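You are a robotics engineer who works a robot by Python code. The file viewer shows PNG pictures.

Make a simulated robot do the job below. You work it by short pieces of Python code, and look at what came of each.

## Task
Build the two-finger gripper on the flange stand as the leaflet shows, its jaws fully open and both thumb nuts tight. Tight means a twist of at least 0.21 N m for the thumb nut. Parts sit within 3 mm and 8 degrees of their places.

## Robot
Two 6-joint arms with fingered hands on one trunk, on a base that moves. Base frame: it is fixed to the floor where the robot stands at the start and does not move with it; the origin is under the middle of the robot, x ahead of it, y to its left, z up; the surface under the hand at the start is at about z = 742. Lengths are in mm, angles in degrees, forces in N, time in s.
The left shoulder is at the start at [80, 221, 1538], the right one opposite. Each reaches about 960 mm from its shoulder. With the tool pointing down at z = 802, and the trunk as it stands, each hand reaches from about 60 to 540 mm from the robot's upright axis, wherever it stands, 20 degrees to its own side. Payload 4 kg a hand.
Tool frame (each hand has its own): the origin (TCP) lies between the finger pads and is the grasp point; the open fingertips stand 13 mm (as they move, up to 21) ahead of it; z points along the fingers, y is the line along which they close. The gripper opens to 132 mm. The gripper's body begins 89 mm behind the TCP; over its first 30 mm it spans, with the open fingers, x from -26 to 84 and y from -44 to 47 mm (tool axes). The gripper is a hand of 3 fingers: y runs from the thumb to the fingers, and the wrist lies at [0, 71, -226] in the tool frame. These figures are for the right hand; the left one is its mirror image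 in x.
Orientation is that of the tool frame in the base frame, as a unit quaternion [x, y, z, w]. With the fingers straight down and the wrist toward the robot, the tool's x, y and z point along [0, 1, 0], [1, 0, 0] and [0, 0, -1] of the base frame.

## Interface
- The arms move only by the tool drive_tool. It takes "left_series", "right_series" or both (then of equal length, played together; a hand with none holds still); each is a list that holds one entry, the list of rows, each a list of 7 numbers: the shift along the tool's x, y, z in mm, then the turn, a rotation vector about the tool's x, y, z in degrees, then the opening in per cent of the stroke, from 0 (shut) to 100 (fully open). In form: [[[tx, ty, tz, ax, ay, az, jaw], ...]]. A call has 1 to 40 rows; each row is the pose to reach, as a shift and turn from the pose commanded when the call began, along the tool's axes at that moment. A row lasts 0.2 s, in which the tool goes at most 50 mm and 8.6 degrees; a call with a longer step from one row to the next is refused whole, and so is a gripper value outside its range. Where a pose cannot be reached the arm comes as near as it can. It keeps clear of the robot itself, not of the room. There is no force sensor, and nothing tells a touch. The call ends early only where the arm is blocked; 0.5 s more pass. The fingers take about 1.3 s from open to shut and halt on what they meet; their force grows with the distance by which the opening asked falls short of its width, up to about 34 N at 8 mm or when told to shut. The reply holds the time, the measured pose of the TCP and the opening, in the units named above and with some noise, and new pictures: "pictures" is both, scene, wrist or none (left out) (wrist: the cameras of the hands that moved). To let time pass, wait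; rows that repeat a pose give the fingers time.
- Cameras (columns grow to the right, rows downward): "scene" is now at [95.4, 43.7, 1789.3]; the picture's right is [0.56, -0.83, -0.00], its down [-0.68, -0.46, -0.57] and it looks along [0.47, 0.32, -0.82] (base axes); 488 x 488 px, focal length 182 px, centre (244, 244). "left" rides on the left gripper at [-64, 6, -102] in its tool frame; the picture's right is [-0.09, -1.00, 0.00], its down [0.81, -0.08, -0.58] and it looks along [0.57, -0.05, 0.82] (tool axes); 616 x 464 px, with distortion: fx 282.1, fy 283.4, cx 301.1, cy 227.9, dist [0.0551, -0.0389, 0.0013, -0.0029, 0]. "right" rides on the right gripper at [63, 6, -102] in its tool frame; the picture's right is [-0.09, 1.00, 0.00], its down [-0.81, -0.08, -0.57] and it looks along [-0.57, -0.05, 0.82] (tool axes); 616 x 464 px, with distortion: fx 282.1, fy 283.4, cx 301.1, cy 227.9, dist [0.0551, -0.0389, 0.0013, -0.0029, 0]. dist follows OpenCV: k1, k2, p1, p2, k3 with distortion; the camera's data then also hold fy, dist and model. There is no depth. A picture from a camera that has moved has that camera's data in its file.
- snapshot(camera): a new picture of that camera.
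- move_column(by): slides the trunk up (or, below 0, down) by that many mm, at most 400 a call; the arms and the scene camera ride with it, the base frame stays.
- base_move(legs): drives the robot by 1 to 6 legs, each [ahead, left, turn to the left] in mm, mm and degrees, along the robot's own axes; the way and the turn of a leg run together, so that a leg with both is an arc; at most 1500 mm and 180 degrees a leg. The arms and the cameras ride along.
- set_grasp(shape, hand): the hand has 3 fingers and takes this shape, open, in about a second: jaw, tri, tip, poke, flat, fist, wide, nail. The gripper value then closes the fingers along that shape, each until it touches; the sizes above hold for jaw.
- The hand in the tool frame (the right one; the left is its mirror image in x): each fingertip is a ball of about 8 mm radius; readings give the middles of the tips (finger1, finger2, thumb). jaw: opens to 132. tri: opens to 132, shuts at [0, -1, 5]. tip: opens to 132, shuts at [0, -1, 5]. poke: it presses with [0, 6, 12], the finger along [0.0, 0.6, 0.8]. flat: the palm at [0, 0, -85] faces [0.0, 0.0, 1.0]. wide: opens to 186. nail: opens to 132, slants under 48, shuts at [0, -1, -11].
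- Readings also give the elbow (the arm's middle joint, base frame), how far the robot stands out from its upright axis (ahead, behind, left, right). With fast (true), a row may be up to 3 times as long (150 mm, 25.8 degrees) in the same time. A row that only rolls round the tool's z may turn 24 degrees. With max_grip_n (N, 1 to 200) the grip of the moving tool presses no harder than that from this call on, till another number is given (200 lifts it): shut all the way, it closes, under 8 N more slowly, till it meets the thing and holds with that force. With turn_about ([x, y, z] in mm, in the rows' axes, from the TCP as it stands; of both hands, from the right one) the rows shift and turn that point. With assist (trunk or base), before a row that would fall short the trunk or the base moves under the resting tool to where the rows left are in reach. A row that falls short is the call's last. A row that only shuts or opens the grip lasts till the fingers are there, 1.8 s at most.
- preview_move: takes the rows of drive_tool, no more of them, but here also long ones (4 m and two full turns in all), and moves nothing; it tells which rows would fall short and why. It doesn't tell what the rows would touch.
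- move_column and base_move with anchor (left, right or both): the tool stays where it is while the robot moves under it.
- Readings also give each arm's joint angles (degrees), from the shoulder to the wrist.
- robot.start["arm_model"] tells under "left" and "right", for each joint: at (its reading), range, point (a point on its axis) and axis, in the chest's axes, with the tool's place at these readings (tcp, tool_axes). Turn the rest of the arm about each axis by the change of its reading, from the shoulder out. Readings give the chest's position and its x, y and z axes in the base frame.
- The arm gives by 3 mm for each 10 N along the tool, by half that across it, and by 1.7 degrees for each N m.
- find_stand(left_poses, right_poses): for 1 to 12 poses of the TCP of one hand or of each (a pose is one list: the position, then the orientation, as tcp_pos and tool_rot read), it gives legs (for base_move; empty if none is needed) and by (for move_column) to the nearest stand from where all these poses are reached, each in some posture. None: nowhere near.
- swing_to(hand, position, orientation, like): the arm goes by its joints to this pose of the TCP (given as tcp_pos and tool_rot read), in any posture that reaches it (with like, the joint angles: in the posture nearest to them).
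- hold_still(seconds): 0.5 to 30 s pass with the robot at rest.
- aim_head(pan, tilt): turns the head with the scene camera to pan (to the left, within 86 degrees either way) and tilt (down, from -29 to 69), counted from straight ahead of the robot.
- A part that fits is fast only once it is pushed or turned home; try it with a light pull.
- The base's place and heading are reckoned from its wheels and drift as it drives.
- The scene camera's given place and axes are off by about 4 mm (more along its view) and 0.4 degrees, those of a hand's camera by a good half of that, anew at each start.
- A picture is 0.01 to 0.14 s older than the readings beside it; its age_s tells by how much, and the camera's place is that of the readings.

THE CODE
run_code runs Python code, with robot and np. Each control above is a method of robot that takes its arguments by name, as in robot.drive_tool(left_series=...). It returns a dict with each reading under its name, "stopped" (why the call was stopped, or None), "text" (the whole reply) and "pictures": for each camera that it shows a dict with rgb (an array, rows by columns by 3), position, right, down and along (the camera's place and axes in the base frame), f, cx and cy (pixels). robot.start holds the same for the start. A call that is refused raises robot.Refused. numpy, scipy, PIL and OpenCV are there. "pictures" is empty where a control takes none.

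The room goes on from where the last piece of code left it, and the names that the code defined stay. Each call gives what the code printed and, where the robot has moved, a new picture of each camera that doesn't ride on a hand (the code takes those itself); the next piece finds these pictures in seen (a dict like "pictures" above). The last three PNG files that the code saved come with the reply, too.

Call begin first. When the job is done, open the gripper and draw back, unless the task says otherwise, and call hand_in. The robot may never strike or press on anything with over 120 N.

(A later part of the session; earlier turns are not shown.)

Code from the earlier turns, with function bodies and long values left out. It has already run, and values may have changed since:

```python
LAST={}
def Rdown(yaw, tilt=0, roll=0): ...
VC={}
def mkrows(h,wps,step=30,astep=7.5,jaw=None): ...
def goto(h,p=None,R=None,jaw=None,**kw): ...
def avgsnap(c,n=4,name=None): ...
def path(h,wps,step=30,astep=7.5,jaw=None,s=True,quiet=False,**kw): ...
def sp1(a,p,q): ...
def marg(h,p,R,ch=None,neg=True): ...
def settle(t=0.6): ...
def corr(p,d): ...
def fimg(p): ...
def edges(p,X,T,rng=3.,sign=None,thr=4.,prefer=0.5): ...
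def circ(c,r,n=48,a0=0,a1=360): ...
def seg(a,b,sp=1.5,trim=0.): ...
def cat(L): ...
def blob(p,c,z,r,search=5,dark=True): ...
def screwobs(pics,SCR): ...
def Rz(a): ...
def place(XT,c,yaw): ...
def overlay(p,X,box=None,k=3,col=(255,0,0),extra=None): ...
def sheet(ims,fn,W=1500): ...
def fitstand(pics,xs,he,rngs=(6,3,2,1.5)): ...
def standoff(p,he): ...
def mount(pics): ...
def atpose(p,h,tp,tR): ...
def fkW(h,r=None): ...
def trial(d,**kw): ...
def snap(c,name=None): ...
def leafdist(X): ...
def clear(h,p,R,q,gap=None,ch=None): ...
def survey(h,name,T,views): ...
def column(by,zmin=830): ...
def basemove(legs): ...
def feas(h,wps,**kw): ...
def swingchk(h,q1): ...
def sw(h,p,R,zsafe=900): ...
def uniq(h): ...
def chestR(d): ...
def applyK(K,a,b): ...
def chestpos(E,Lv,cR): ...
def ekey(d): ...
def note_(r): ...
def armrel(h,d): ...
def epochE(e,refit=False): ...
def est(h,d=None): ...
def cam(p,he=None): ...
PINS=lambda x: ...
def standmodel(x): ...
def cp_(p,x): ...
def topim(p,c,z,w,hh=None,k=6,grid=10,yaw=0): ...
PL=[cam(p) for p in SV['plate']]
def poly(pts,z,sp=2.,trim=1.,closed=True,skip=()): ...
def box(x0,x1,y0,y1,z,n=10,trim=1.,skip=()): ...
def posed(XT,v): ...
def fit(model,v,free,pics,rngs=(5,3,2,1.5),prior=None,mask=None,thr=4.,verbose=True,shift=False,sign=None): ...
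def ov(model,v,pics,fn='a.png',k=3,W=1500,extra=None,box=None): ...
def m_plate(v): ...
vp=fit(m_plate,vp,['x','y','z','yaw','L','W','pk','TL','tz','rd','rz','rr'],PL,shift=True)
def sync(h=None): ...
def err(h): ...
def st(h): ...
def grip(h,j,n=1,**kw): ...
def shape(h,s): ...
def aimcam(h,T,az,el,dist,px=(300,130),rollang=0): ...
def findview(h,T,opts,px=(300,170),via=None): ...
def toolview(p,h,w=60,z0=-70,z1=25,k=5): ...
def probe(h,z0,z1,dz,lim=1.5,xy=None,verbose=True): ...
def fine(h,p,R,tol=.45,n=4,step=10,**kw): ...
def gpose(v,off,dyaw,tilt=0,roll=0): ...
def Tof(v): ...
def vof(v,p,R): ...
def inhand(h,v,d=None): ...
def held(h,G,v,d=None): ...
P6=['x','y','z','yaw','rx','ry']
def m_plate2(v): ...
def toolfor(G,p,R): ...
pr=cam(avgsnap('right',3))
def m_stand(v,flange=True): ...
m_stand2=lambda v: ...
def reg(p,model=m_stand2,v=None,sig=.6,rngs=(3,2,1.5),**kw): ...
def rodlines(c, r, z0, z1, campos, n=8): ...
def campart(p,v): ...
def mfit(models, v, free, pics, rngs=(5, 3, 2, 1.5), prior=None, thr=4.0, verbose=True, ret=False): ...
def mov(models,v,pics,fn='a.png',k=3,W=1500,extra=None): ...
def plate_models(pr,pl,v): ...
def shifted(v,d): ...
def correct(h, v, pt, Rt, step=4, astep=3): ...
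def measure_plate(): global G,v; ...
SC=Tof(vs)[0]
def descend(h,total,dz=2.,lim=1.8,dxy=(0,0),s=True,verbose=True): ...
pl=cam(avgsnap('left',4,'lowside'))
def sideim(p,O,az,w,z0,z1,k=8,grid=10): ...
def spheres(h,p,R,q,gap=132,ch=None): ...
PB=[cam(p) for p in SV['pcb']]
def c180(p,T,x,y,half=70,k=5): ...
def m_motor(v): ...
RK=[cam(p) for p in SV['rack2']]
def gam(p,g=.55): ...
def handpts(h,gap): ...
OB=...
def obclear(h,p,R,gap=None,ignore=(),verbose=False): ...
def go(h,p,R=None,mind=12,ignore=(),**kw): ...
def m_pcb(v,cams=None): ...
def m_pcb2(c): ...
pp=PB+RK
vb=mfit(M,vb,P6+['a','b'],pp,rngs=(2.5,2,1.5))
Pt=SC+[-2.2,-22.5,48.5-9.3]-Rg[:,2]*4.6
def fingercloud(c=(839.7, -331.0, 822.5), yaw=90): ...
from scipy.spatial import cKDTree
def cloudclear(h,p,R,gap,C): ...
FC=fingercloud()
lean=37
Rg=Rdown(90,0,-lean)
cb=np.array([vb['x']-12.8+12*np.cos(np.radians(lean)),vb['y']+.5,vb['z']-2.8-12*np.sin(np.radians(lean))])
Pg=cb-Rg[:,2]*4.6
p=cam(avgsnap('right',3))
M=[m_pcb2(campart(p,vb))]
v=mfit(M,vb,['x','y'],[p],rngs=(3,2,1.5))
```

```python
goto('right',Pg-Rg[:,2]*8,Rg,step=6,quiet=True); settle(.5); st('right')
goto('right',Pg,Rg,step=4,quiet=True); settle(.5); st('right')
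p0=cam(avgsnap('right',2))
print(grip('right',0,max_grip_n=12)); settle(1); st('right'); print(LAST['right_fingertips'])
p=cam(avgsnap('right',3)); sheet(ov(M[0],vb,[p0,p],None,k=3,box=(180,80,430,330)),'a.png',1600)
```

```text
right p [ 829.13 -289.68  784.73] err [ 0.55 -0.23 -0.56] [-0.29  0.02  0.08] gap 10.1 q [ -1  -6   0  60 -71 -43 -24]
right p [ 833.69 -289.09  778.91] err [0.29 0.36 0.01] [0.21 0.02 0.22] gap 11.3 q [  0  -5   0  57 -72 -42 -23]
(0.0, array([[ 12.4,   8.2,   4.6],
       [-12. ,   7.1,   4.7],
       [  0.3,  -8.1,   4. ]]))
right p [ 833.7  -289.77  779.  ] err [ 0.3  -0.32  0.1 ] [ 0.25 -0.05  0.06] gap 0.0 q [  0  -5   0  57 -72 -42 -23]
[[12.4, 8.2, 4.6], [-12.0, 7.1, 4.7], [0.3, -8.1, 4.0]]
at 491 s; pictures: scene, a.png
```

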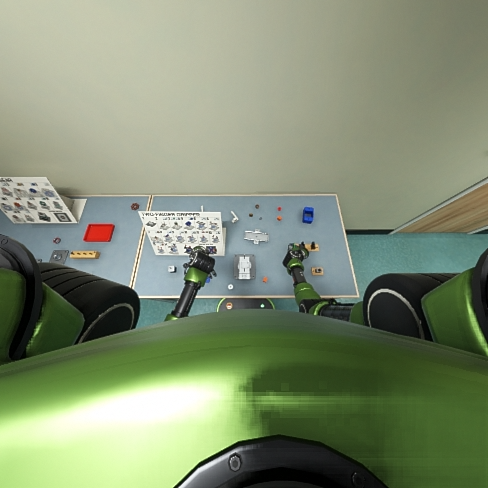

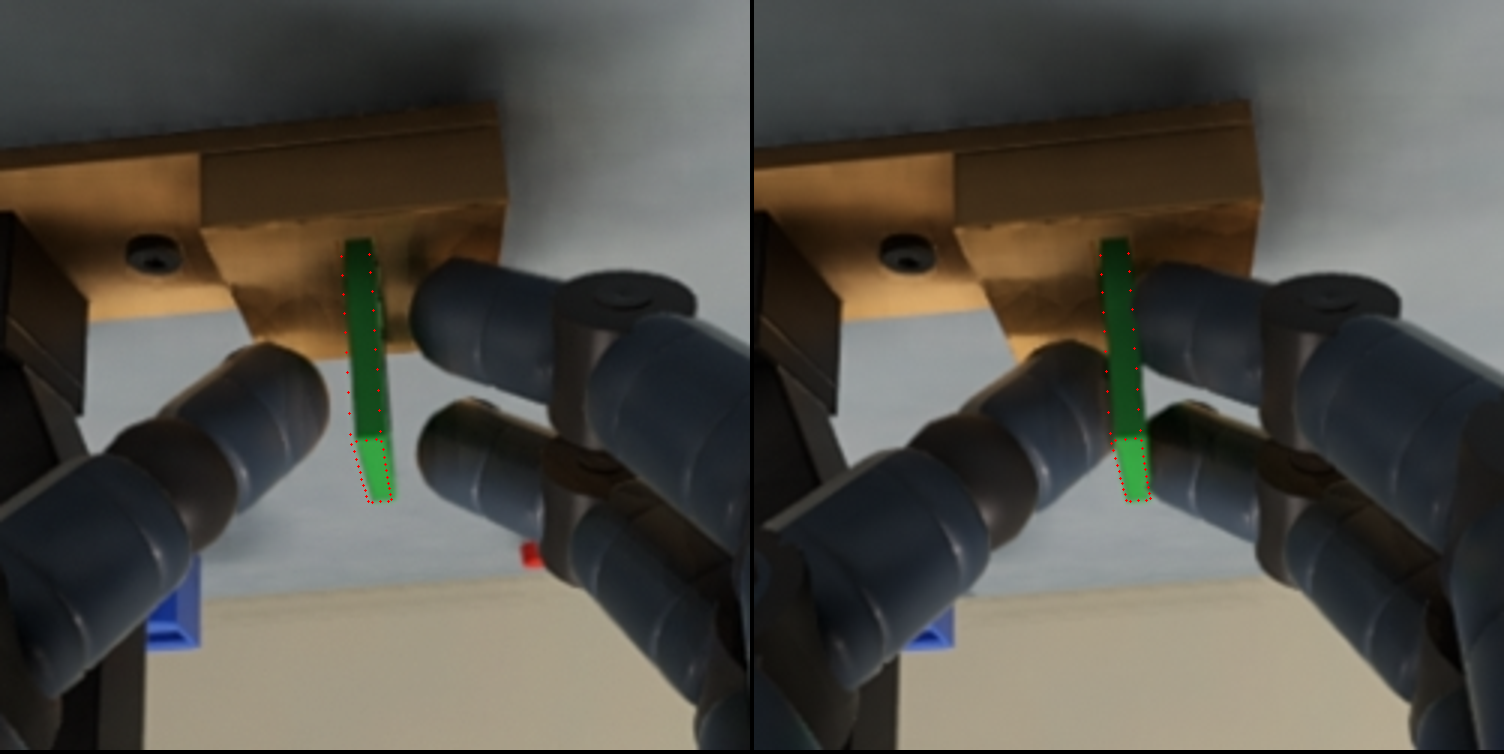

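```python
G=inhand('right',vb)
goto('right',est('right')[0]+[0,0,6],Rg,step=2,quiet=True); settle(.5); st('right')
goto('right',est('right')[0]+[0,0,14],Rg,step=3,quiet=True); settle(.5); st('right')
p=cam(avgsnap('right',3)); v=held('right',G,vb); sheet(ov(M[0],v,[p],None,k=4,box=(200,80,420,300)),'a.png',1600); print(LAST['right_fingertips'])
```

```text
right p [ 833.22 -289.3   784.58] err [-0.48  0.48 -0.42] [-0.27  0.06  0.21] gap 0.0 q [ -1  -6   0  59 -71 -43 -25]
right p [ 833.54 -289.64  799.88] err [ 0.32 -0.35  1.3 ] [ 0.23  0.11 -0.42] gap 0.0 q [ -1  -8   0  65 -67 -45 -29]
[[12.4, 8.2, 4.6], [-12.5, 7.5, 5.0], [0.3, -8.1, 4.0]]
at 495 s; pictures: scene, a.png
```

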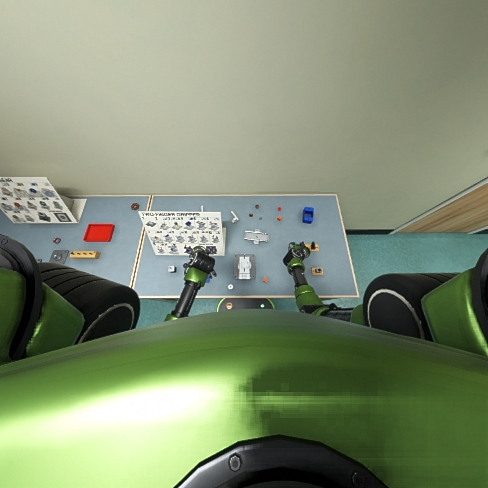

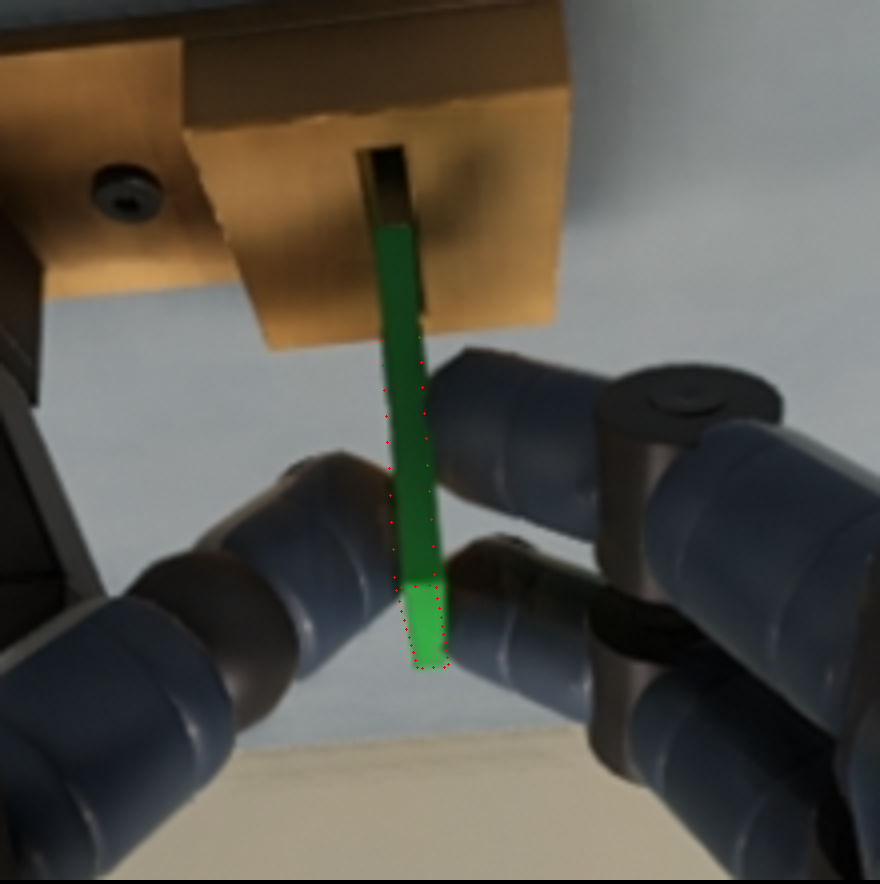

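```python
def m_slot(v): return cat([box(-v['sa'],v['sa'],v['s0'],v['s1'],0,10,1),m_plate(v)])
vp2=fit(m_slot,dict(vp,sa=16.7,s0=-26,s1=-19.8),['sa','s0','s1'],PL,rngs=(1.5,1.5),shift=True)
goto('right',est('right')[0]+[-5,5,40],Rg,step=10,quiet=True)
go('right',[760,-150,890],Rg,step=25)
Pt,Rt=toolfor(G,SC+[0,-22.7,14+39+10],Rz(0))
go('right',Pt+[0,-60,30],Rt,step=20)
P,R=findview('left',SC+[0,-22,20],[(112,32,250,0),(118,32,250,0),(112,35,250,-15)]); print(marg('left',P,R),obclear('left',P,R))
go('left',P,R)
go('right',Pt+[0,0,25],Rt,step=15,mind=4)
go('right',Pt,Rt,step=8,mind=4); settle()
pr=cam(avgsnap('right',3)); pl=cam(avgsnap('left',3))
va=dict(vp2,x=SC[0]+.3,y=SC[1]+.1,z=784.1,yaw=0,rx=0,ry=0)
v=dict(held('right',G,vb),h=38)
for p,fn in ((pr,'a.png'),(pl,'b.png')): ov(m_pcb2(campart(p,v)),v,[p],fn,k=2,box=(0,0,616,464),extra=posed(m_slot(va),va)[0])
```

```text
{'sa': 17.09, 's0': -25.9, 's1': -20.27} n 992 med 0.18 inl 0.9
right p [ 759.01 -149.73  892.57] err [-0.99  0.27  2.57] [-0.12  0.21 -0.04] gap 0.0 q [-38 -19   0  92 -53 -82 -26]
right p [712.53 -71.7  856.69] err [ 0.06  0.61 -0.17] [ 0.15 -0.13 -0.01] gap 0.0 q [-59 -12   0  80 -47 -94  -8]
(112, 32, 250, 0) [681.31  84.   875.2 ] 34.3
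(np.float64(35.00302213555145), array([ -16.01,  -31.  ,    0.  ,   97.28,   -5.04,  -16.41, -126.13])) (np.float64(62.65527119597742), 'rod1')
left p [681.51  83.78 874.17] err [ 0.19 -0.22 -1.03] [ 0.27  0.22 -0.16] gap 131.7 q [ -18  -31    0   97  -10  -17 -121]
Traceback (most recent call last):
  File "code67", line 10, in <module>
    go('right',Pt+[0,0,25],Rt,step=15,mind=4)
    ~~^^^^^^^^^^^^^^^^^^^^^^^^^^^^^^^^^^^^^^^
  File "code62", line 29, in go
    assert c[0]>min(mind,c0-.5),('obstacle',c)
           ^^^^^^^^^^^^^^^^^^^^
AssertionError: ('obstacle', (np.float64(-2.6229917008659163), 'rod1'))
at 502 s; pictures: scene
```

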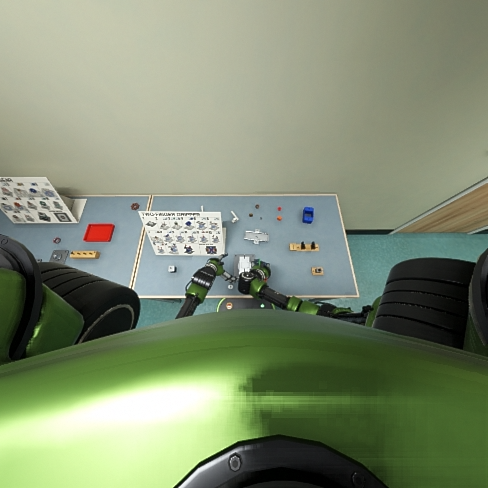

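```python
for dz in (80,60,40,25,10,0,-10,-15): print(dz,obclear('right',Pt+[0,0,dz],Rt,0),obclear('right',Pt+[0,0,dz],Rt,12))
go('right',Pt+[0,-60,75],Rt,step=20)
go('right',Pt+[0,0,75],Rt,step=20)
go('right',Pt,Rt,step=10,mind=2); settle()
pr=cam(avgsnap('right',3)); pl=cam(avgsnap('left',3))
va=dict(vp2,x=SC[0]+.3,y=SC[1]+.1,z=784.1,yaw=0,rx=0,ry=0)
v=dict(held('right',G,vb),h=38)
for p,fn in ((pr,'a.png'),(pl,'b.png')): ov(m_pcb2(campart(p,v)),v,[p],fn,k=2,box=(0,0,616,464),extra=posed(m_slot(va),va)[0])
```

```text
80 (np.float64(34.807378590511206), 'rod1') (np.float64(33.58566963077089), 'rod1')
60 (np.float64(18.823500553421713), 'rod1') (np.float64(18.421432174010043), 'rod1')
40 (np.float64(6.574130662267894), 'rod1') (np.float64(7.6978074425963285), 'rod1')
25 (np.float64(1.5180842673318438), 'rod1') (np.float64(4.85506913423402), 'rod1')
10 (np.float64(1.433590138304563), 'rod1') (np.float64(4.794234117359586), 'rod1')
0 (np.float64(1.433590138304563), 'rod1') (np.float64(4.794234117359586), 'rod1')
-10 (np.float64(1.433590138304563), 'rod1') (np.float64(4.794234117359586), 'rod1')
-15 (np.float64(1.433590138304563), 'rod1') (np.float64(4.794234117359586), 'rod1')
right p [712.63 -72.82 902.98] err [ 0.16 -0.5   1.11] [ 0.34 -0.01  0.15] gap 0.0 q [-59 -16   0  91 -48 -98 -15]
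right p [712.99 -13.02 901.85] err [ 0.51 -0.71 -0.01] [-0.29 -0.15 -0.47] gap 0.0 q [ -65   -8    0   84  -46 -104  -11]
Traceback (most recent call last):
  File "code68", line 5, in <module>
    go('right',Pt,Rt,step=10,mind=2); settle()
    ~~^^^^^^^^^^^^^^^^^^^^^^^^^^^^^^
  File "code62", line 29, in go
    assert c[0]>min(mind,c0-.5),('obstacle',c)
           ^^^^^^^^^^^^^^^^^^^^
AssertionError: ('obstacle', (np.float64(1.4335919580814949), 'rod1'))
at 504 s; pictures: scene
```

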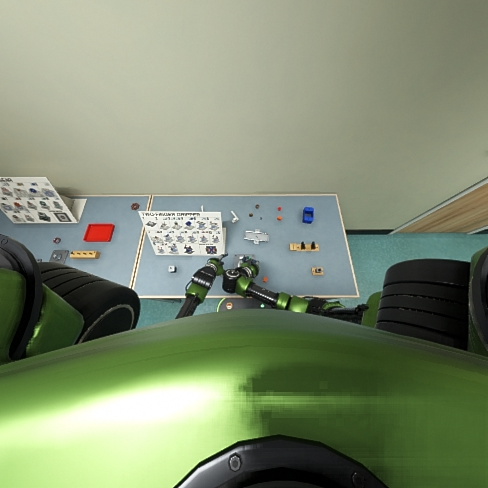

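```python
fine('right',Pt+[0,.5,45],Rt,n=2)
descend('right',45,9,lim=2.5)
pr=cam(avgsnap('right',3)); pl=cam(avgsnap('left',3))
va=dict(vp2,x=SC[0]+.3,y=SC[1]+.1,z=784.1,yaw=0,rx=0,ry=0)
v=dict(held('right',G,vb),h=38)
for p,fn in ((pr,'a.png'),(pl,'b.png')): ov(m_pcb2(campart(p,v)),v,[p],fn,k=2,box=(0,0,616,464),extra=posed(m_slot(va),va)[0])
```

```text
right at [712.08 -12.17 871.36] err [-0.39 -0.36 -0.5 ] [ 0.07  0.31 -0.06] tries 2
down 9.0 z 862.28 err [ 0.64 -0.07 -0.08] [-0.02 -0.01  0.06] 0.0
down 18.0 z 853.96 err [0.62 0.95 0.6 ] [ 0.04 -0.08  0.01] 0.0
down 27.0 z 845.58 err [-0.15  0.95  1.22] [ 0.15 -0.08  0.07] 0.0
down 36.0 z 836.62 err [0.94 1.99 1.26] [ 0.12 -0.05  0.02] 0.0
down 45.0 z 826.97 err [0.97 0.58 0.61] [ 0.09 -0.07  0.07] 0.0
at 514 s; pictures: scene, a.png, b.png
```

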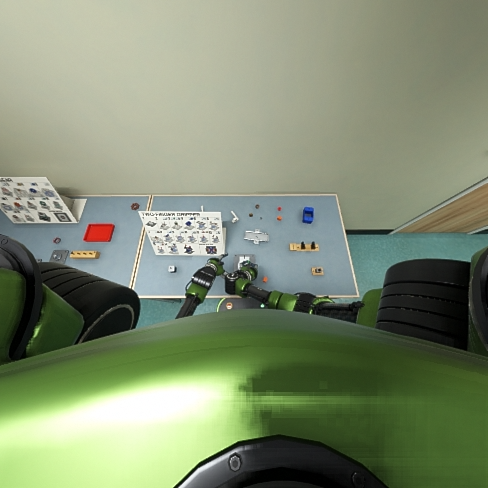

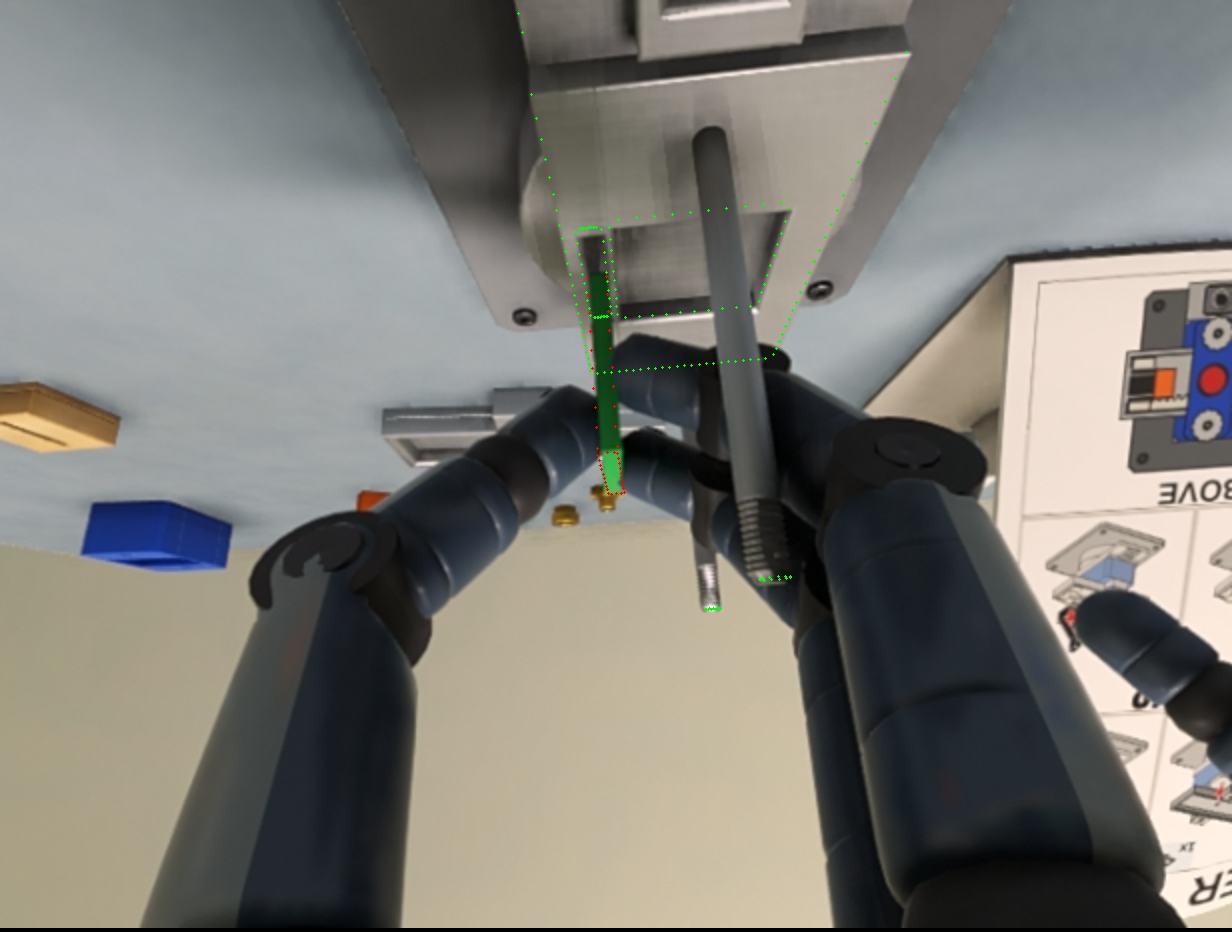

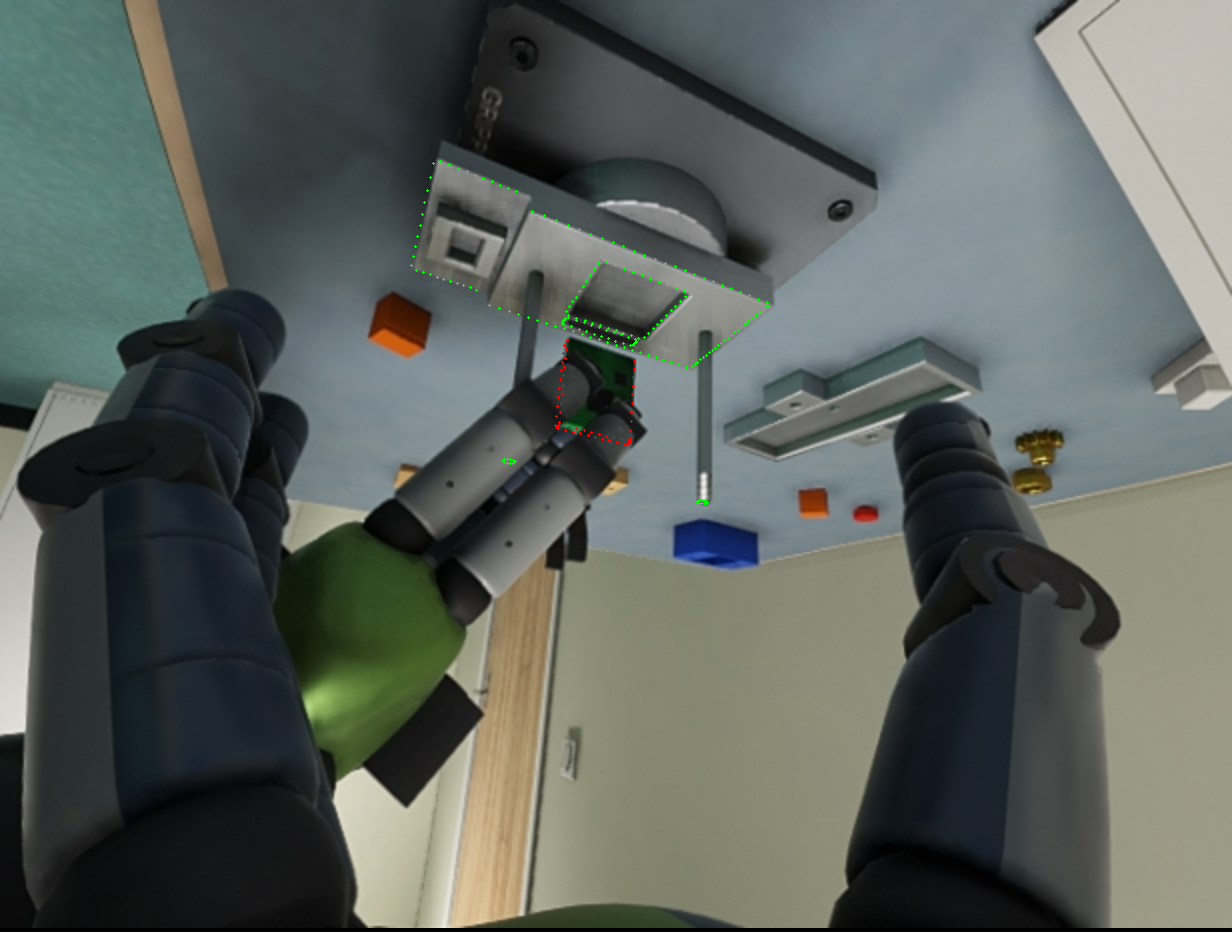

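```python
def m_ref(c,far=True):
    def m(v):
        L=[seg([-48,s*28.9,0],[20 if not far else 48,s*28.9,0],-14) for s in (1,-1)]+[seg([-50,-27,0],[-50,27,0],-14),rodlines([-38,0],3,4,40,c,8),rodlines([38,0],3,45 if not far else 4,64,c,6)]
        L+=[seg([-78,s*28.9,-5],[-53,s*28.9,-5],-6) for s in (1,-1)]
        if far: L+=[seg([50,-27,0],[50,27,0],-12),seg([-80,-27,-5],[-80,27,-5],-10),seg([-78,28.9,-13],[48,28.9,-13],-16)]
        return cat(L)
    return m
def pcb_r(v):
    a,b,H=v['a'],v['b'],v['h']
    return cat([seg([-a,s*b,-1],[-a,s*b,-H+1],-14) for s in (1,-1)]+[seg([-a,-b+.6,z],[-a,b-.6,z],-4) for z in (0,-H)]+[seg([-a+1,s*b,0],[a-1,s*b,0],-6) for s in (1,-1)]+[seg([a,-b+.6,0],[a,b-.6,0],-3)])
def pcb_l(v):
    a,b,H=v['a'],v['b'],v['h']
    return cat([seg([-a+1,b,-H],[a-1,b,-H],-14),seg([-a,-b,-H+3],[-a,-b,-H+12],-5),seg([a,b,-H+1],[a,b,-H+20],-8)])
def meas_pcb(free=P6):
    global v,G
    pr=cam(avgsnap('right',3)); pl=cam(avgsnap('left',3))
    mr,ml=m_ref(campart(pr,va),False),m_ref(campart(pl,va)); qr,ql=reg(pr,mr,va,sig=1),reg(pl,ml,va,sig=1)
    v=shifted(held('right',G,v),qr['shift'])
    v=mfit([pcb_r,pcb_l],v,free,[qr,ql],rngs=(3,2,1.5),prior=dict(rx=2,ry=1,yaw=1)); G=inhand('right',shifted(v,-qr['shift']))
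    c,R=Tof(v); print('bottom rel',c+R@[0,0,-v['h']]-Tof(va)[0])
    sheet([overlay(q,posed(m(v),v)[0],k=5,extra=posed(box(-17.1,17.1,-25.9,-20.3,0,12),va)[0],box=b) for q,m,b in ((qr,pcb_r,(250,90,370,260)),(ql,pcb_l,(240,120,360,240)))],'a.png')
    sheet([overlay(q,posed(m(va),va)[0],k=2) for q,m in ((qr,mr),(ql,ml))],'b.png')
meas_pcb(P6+['h'])
```

```text
reg right [-0.86  0.2  -1.26]
reg left [-0.82 -0.36 -0.46]
{'x': 717.56, 'y': -11.13, 'z': 831.8, 'yaw': -0.45, 'rx': -0.34, 'ry': -0.25, 'h': 38.68} [(48, 0.43, 0.67), (26, 0.2, 0.96)]
bottom rel [ -0.71 -21.74   9.02]
at 514 s; pictures: a.png, b.png
```

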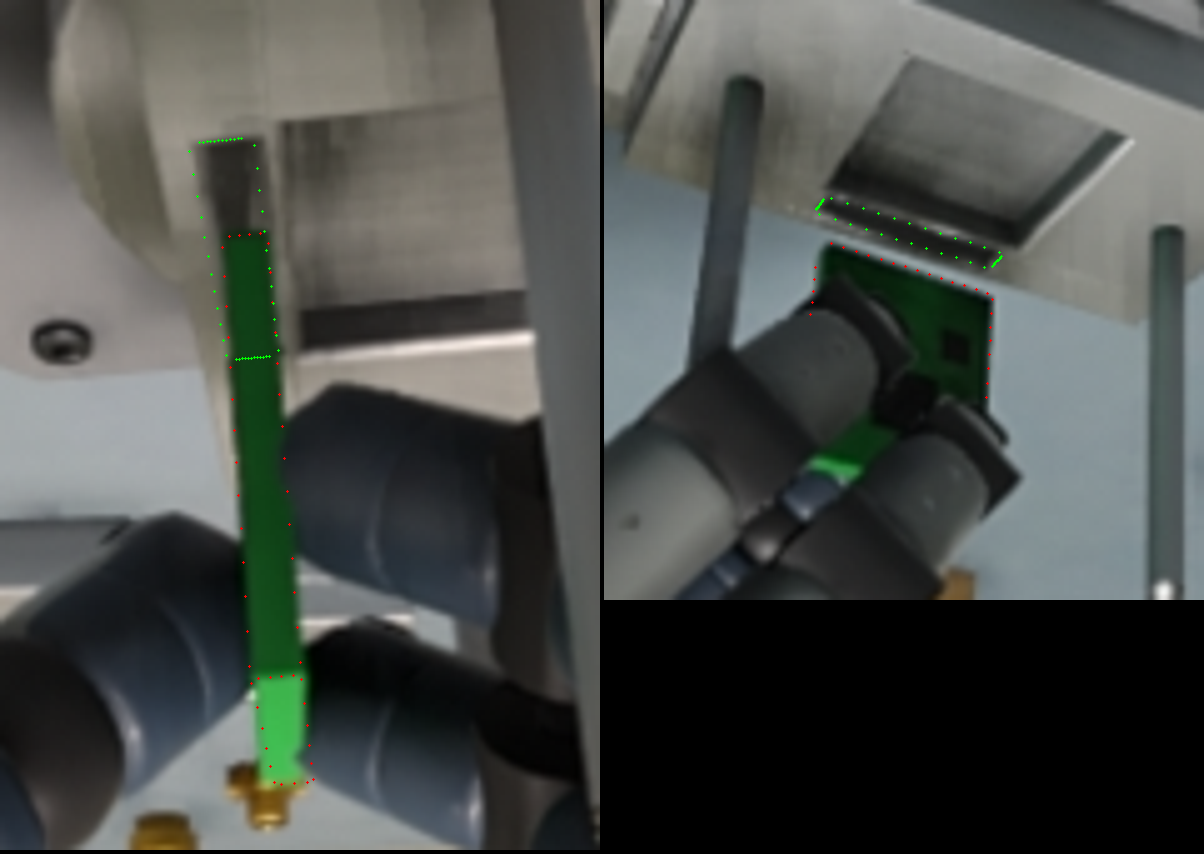

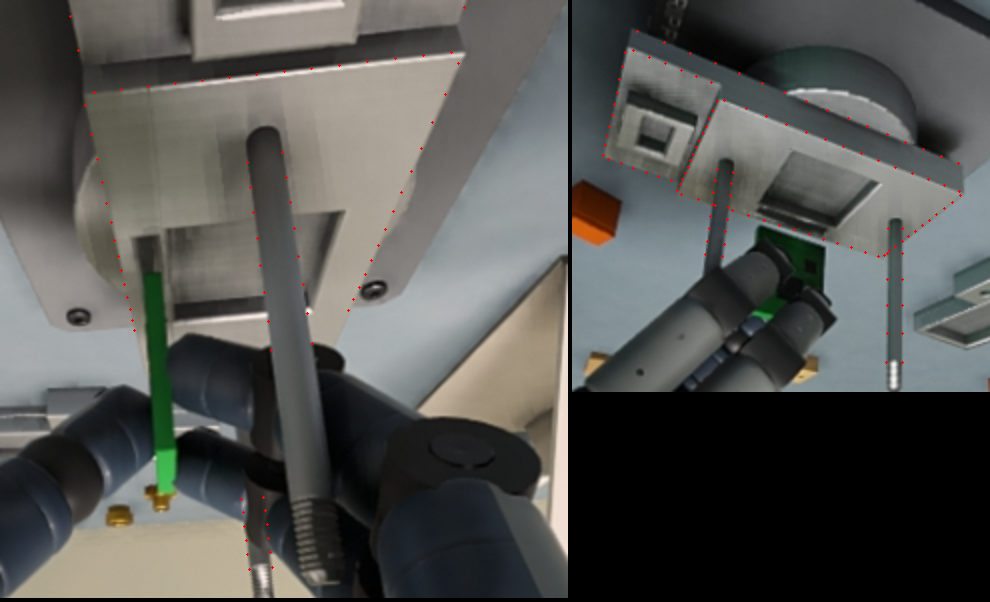

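```python
AC=Tof(va)[0]
correct('right',v,AC+[0,-23.1,v['h']+2],Rz(0)); meas_pcb()
```

```text
reg right [-0.95 -0.24 -1.38]
reg left [-0.81 -0.37 -0.48]
{'x': 718.12, 'y': -12.24, 'z': 824.93, 'yaw': -0.23, 'rx': -0.6, 'ry': -0.47} [(46, 0.31, 0.74), (23, 0.22, 0.91)]
bottom rel [ -0.   -23.02   2.15]
at 515 s; pictures: scene, a.png, b.png
```

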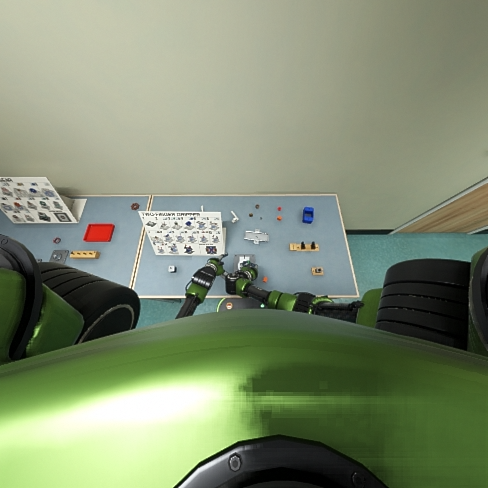

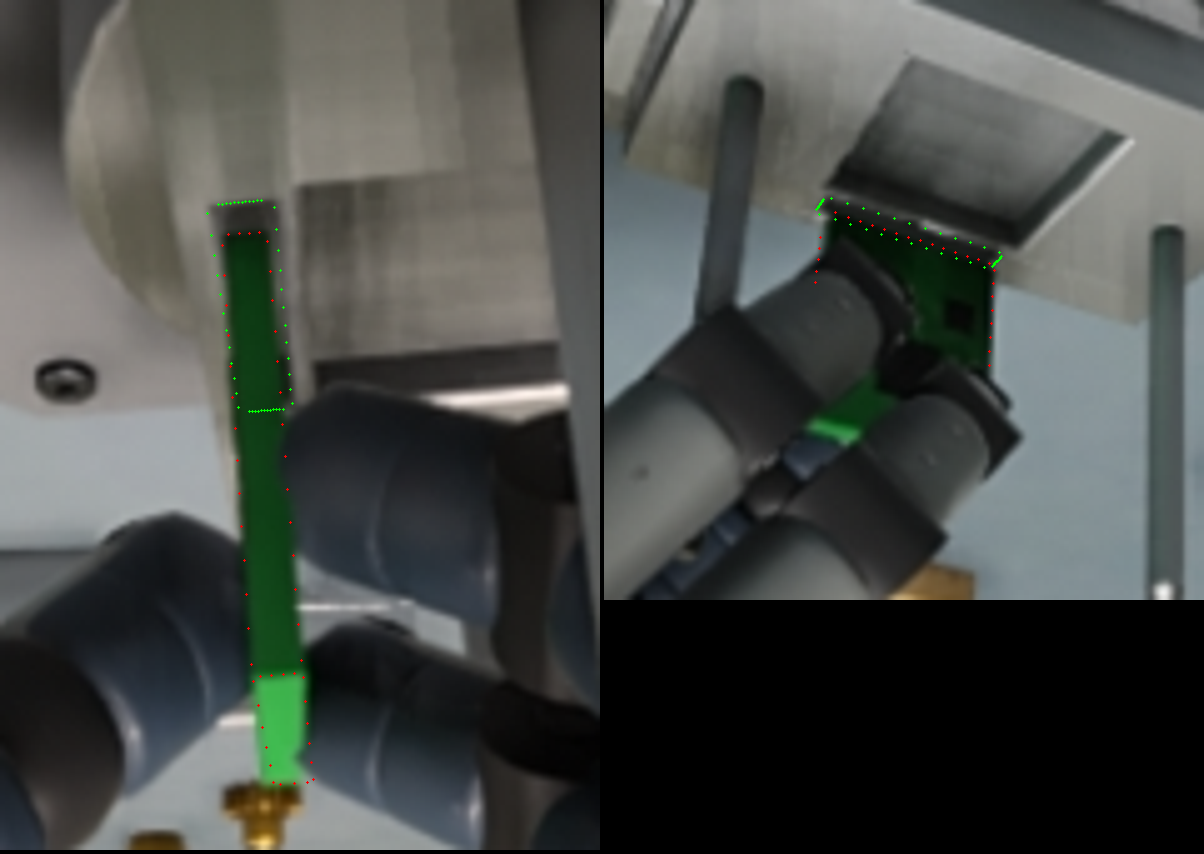

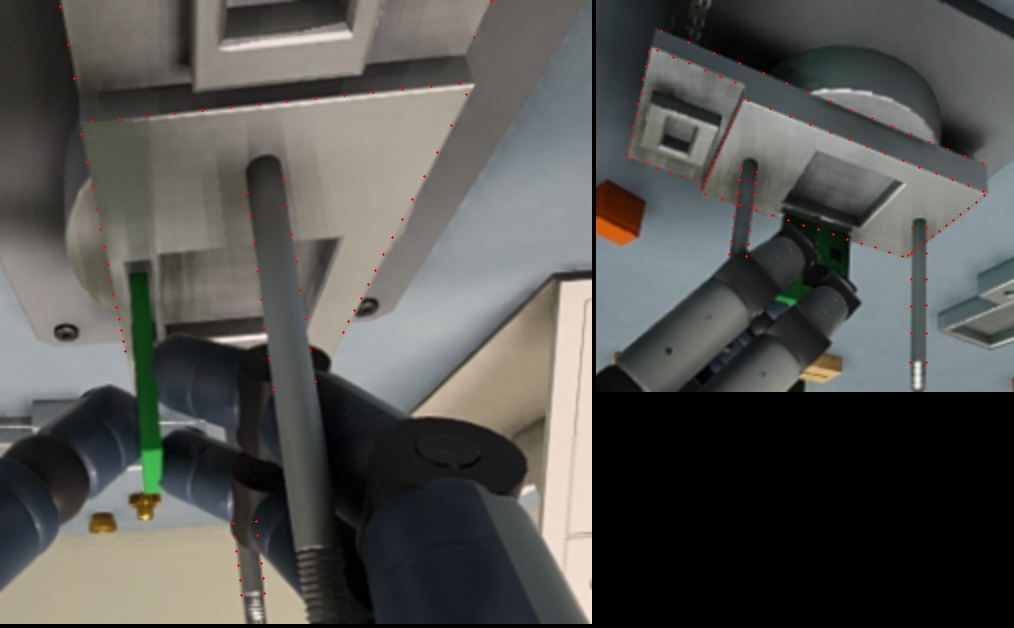

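```python
descend('right',9,1.8,lim=1.6); meas_pcb()
```

```text
down 1.8 z 818.44 err [-0.34 -0.6  -0.04] [ 0.02 -0.02  0.  ] 0.0
down 3.6 z 817.51 err [-0.16 -0.85  0.83] [ 0.04 -0.01 -0.04] 0.0
down 5.4 z 817.01 err [-0.46  0.01  2.14] [ 0.08 -0.15 -0.06] 0.0
reg right [-0.69 -0.18 -1.51]
reg left [-1.17 -0.15 -0.84]
{'x': 717.89, 'y': -12.85, 'z': 822.07, 'yaw': -1.37, 'rx': 0.8, 'ry': -1.45} [(49, 0.37, 0.69), (24, 0.33, 0.83)]
bottom rel [  0.45 -22.72  -0.7 ]
at 518 s; pictures: scene, a.png, b.png
```

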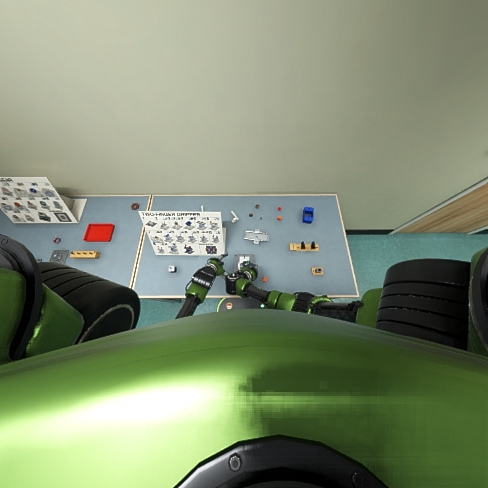

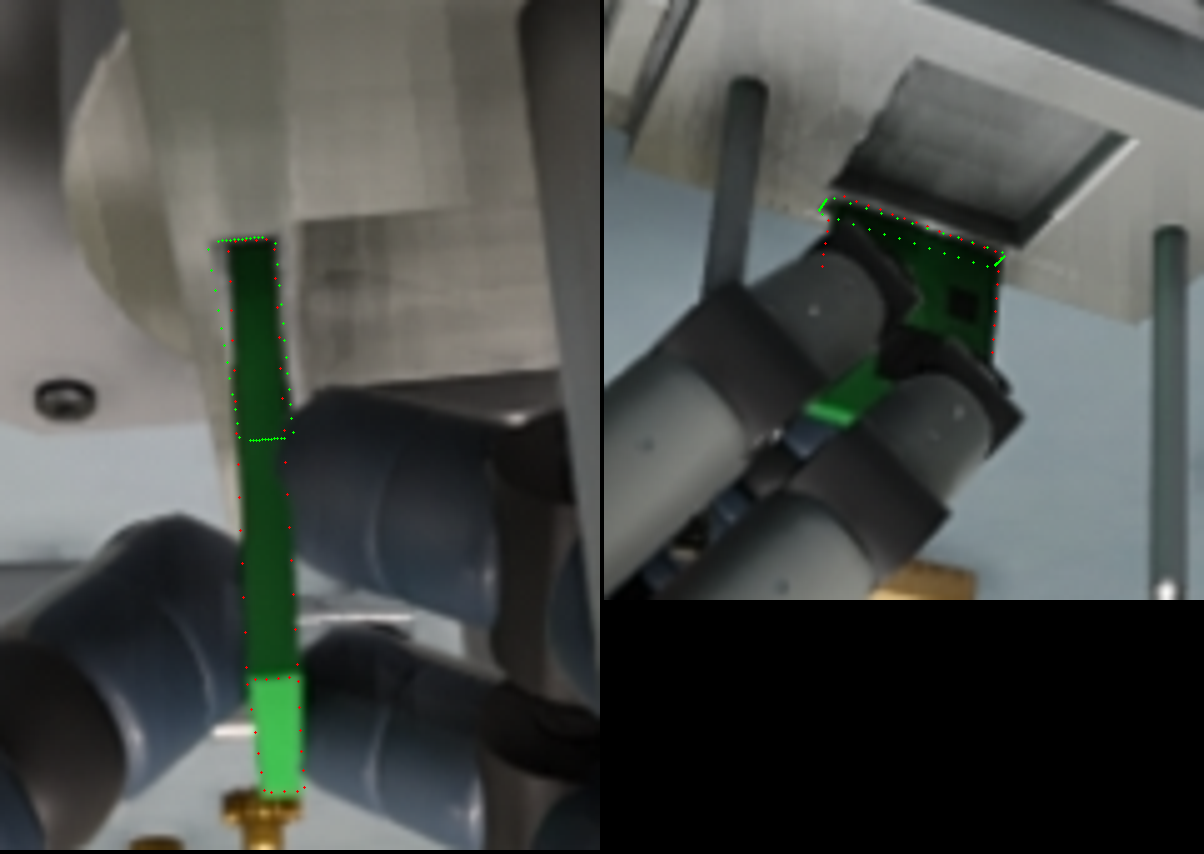

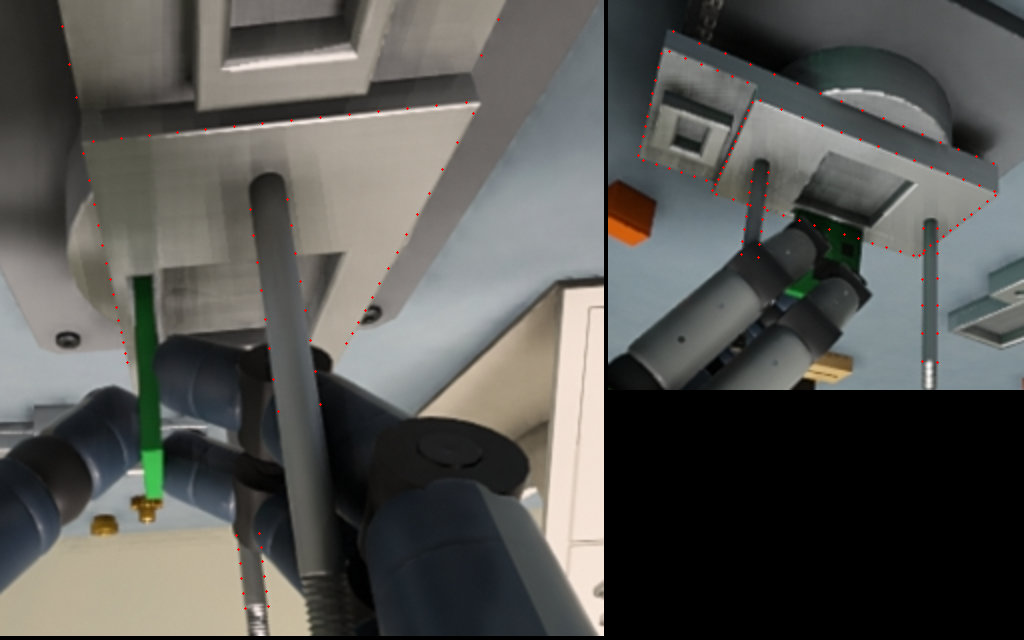

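```python
def wiggle(h,r=1.,n=8,turns=1,dz=0.,yaw=0.,cx=(0,0)):
    p,R=VC[h]; p=p+np.r_[cx,0]; w=[]
    for i in range(1,n*turns+1):
        a=2*np.pi*i/n; w.append((p+[r*np.cos(a),r*np.sin(a),-dz*i/(n*turns)],Rz(yaw*np.sin(a*1.5))@R))
    w.append((p+[0,0,-dz],R)); path(h,w,s=False,quiet=True); settle(.5); e,a=err(h); print('wiggled z',est(h)[0][2].round(2),'err',e,a,LAST[h+'_finger_gap'])
p_,R_=VC['right']; goto('right',p_+[0,0,.8],R_,s=False,quiet=True)
wiggle('right',1.0,cx=(-.3,.4)); meas_pcb()
```

```text
wiggled z 815.26 err [ 0.22 -0.31 -0.42] [-0.03  0.02  0.06] 0.0
reg right [-0.41  0.42 -1.22]
reg left [ 0.53 -0.77  0.06]
{'x': 718.0, 'y': -11.87, 'z': 821.68, 'yaw': -1.45, 'rx': -0.63, 'ry': -1.76} [(50, 0.36, 0.7), (24, 0.6, 0.5)]
bottom rel [  0.75 -22.71  -1.08]
at 521 s; pictures: scene, a.png, b.png
```

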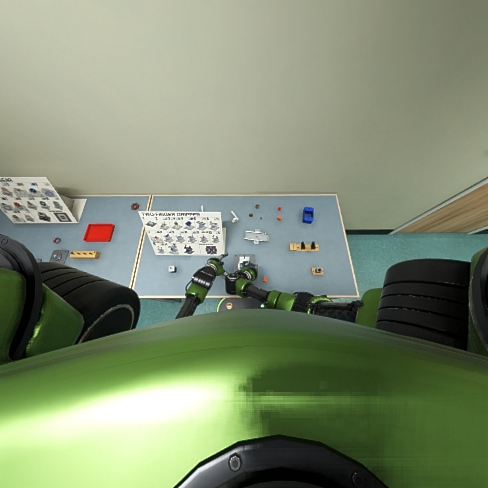

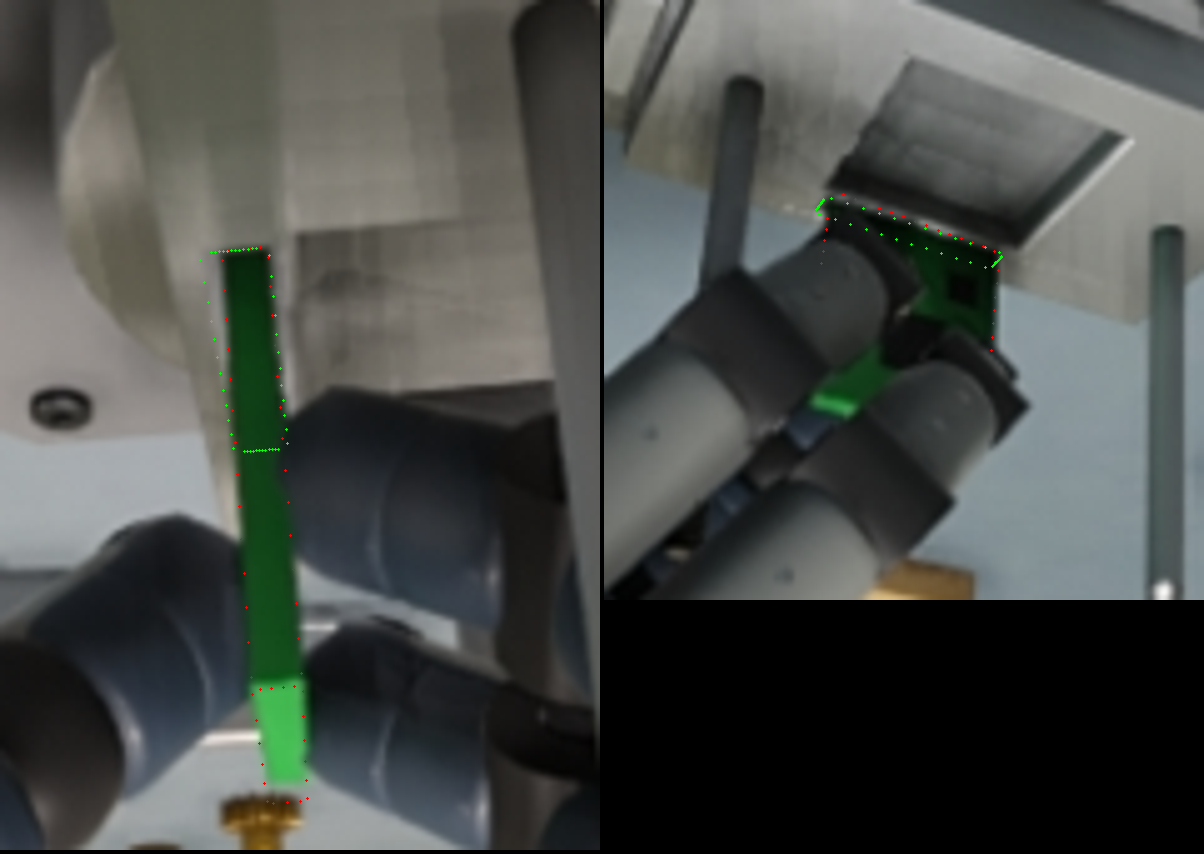

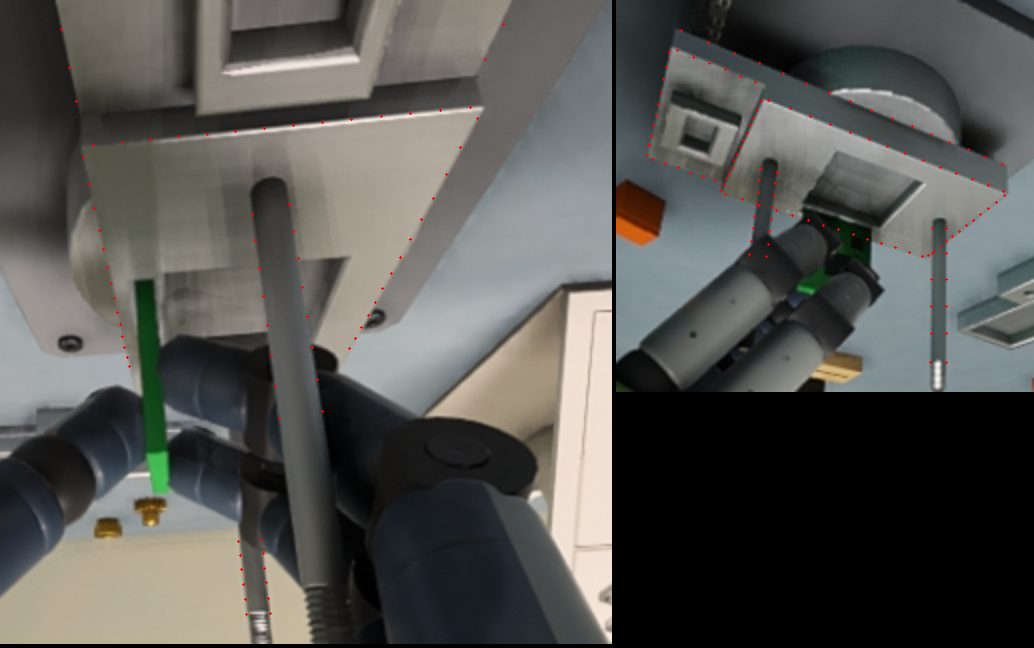

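```python
descend('right',6,1.2,lim=2.3,s=False)
def pcb_r2(v):
    a,b,H=v['a'],v['b'],v['h']
    return cat([seg([-a,s*b,-1],[-a,s*b,-30],-14) for s in (1,-1)]+[seg([-a,-b+.6,0],[-a,b-.6,0],-4)]+[seg([-a+1,s*b,0],[a-1,s*b,0],-6) for s in (1,-1)]+[seg([a,-b+.6,0],[a,b-.6,0],-4)])
pr=cam(avgsnap('right',3)); qr=reg(pr,m_ref(campart(pr,va),False),va,sig=1)
v=dict(v,x=AC[0],y=AC[1]-22.8,z=818,yaw=0,rx=0,ry=0); v=mfit([pcb_r2],v,['y','z','rx','ry'],[qr],rngs=(4,2,1.5)); ov(pcb_r2,v,[qr],k=5,box=(250,90,370,260))
```

```text
down 1.2 z 813.79 err [ 0.26 -1.19 -0.68] [-0.09  0.09  0.02] 0.0
down 2.4 z 813.05 err [ 0.4   0.04 -0.22] [ 0.03 -0.01  0.06] 0.0
down 3.6 z 812.23 err [-0.19 -0.12  0.15] [ 0.02 -0.04 -0.07] 0.0
down 4.8 z 812.12 err [-0.05 -0.25  1.24] [-0.1  -0.09 -0.03] 0.0
down 6.0 z 812.32 err [0.18 1.8  2.64] [ 0.03 -0.16  0.07] 0.0
reg right [ 0.47 -0.3   0.79]
{'y': -10.19, 'z': 819.82, 'rx': -0.76, 'ry': 20.79} [(38, 0.3, 0.76)]
at 528 s; pictures: scene, a.png
```

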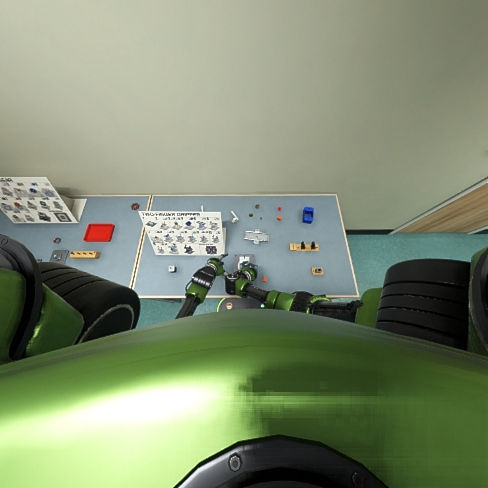

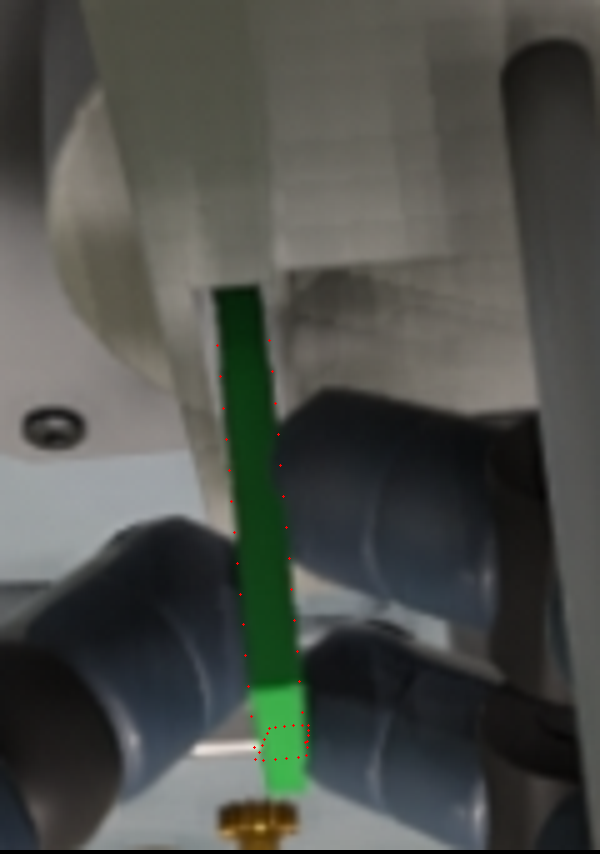

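```python
p_,R_=VC['right']; goto('right',p_+[0,-1,2.4],R_,s=False,quiet=True); settle(.5); st('right')
print(grip('right',10)); settle(.5)
sync('right'); p_,R_=VC['right']
goto('right',p_+[0,0,25],R_,step=5,quiet=True); settle(.5); st('right')
goto('right',p_+[0,0,80],R_,step=12,quiet=True); settle(.5)
pr=cam(avgsnap('right',3)); pl=cam(avgsnap('left',3))
qr,ql=reg(pr,m_ref(campart(pr,va)),va,sig=1),reg(pl,m_ref(campart(pl,va)),va,sig=1)
v=dict(vb,x=AC[0],y=AC[1]-22.7,z=817.3,yaw=0,rx=0,ry=0,h=30); M=[m_pcb2(campart(p,v)) for p in (qr,ql)]
v=mfit(M,v,P6,[qr,ql],rngs=(3,2,1.5)); mov(M,v,[qr,ql],k=7); print(Tof(v)[0]-AC); vpcb=v
```

```text
right p [713.45 -12.48 812.48] err [-0.14  0.48  0.4 ] [ 0.01  0.04 -0.05] gap 0.0 q [-64   0   0  60 -44 -91   0]
(13.9, array([[ 11.9,  13.7,   4.5],
       [-12. ,  14.2,   6.4],
       [  0.4, -15.1,   4.5]]))
right p [712.66 -13.17 836.34] err [-1.23 -1.01 -0.83] [ 0.06  0.04 -0.11] gap 14.0 q [-64  -3   0  68 -44 -94  -3]
reg right [-0.73  0.73 -0.18]
reg left [ 0.52 -0.69  0.09]
{'x': 718.35, 'y': -12.33, 'z': 818.17, 'yaw': -0.3, 'rx': 0.58, 'ry': -0.21} [(46, 0.31, 0.83), (51, 0.25, 0.67)]
[ -0.09 -22.71  34.07]
at 535 s; pictures: scene, a.png
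```

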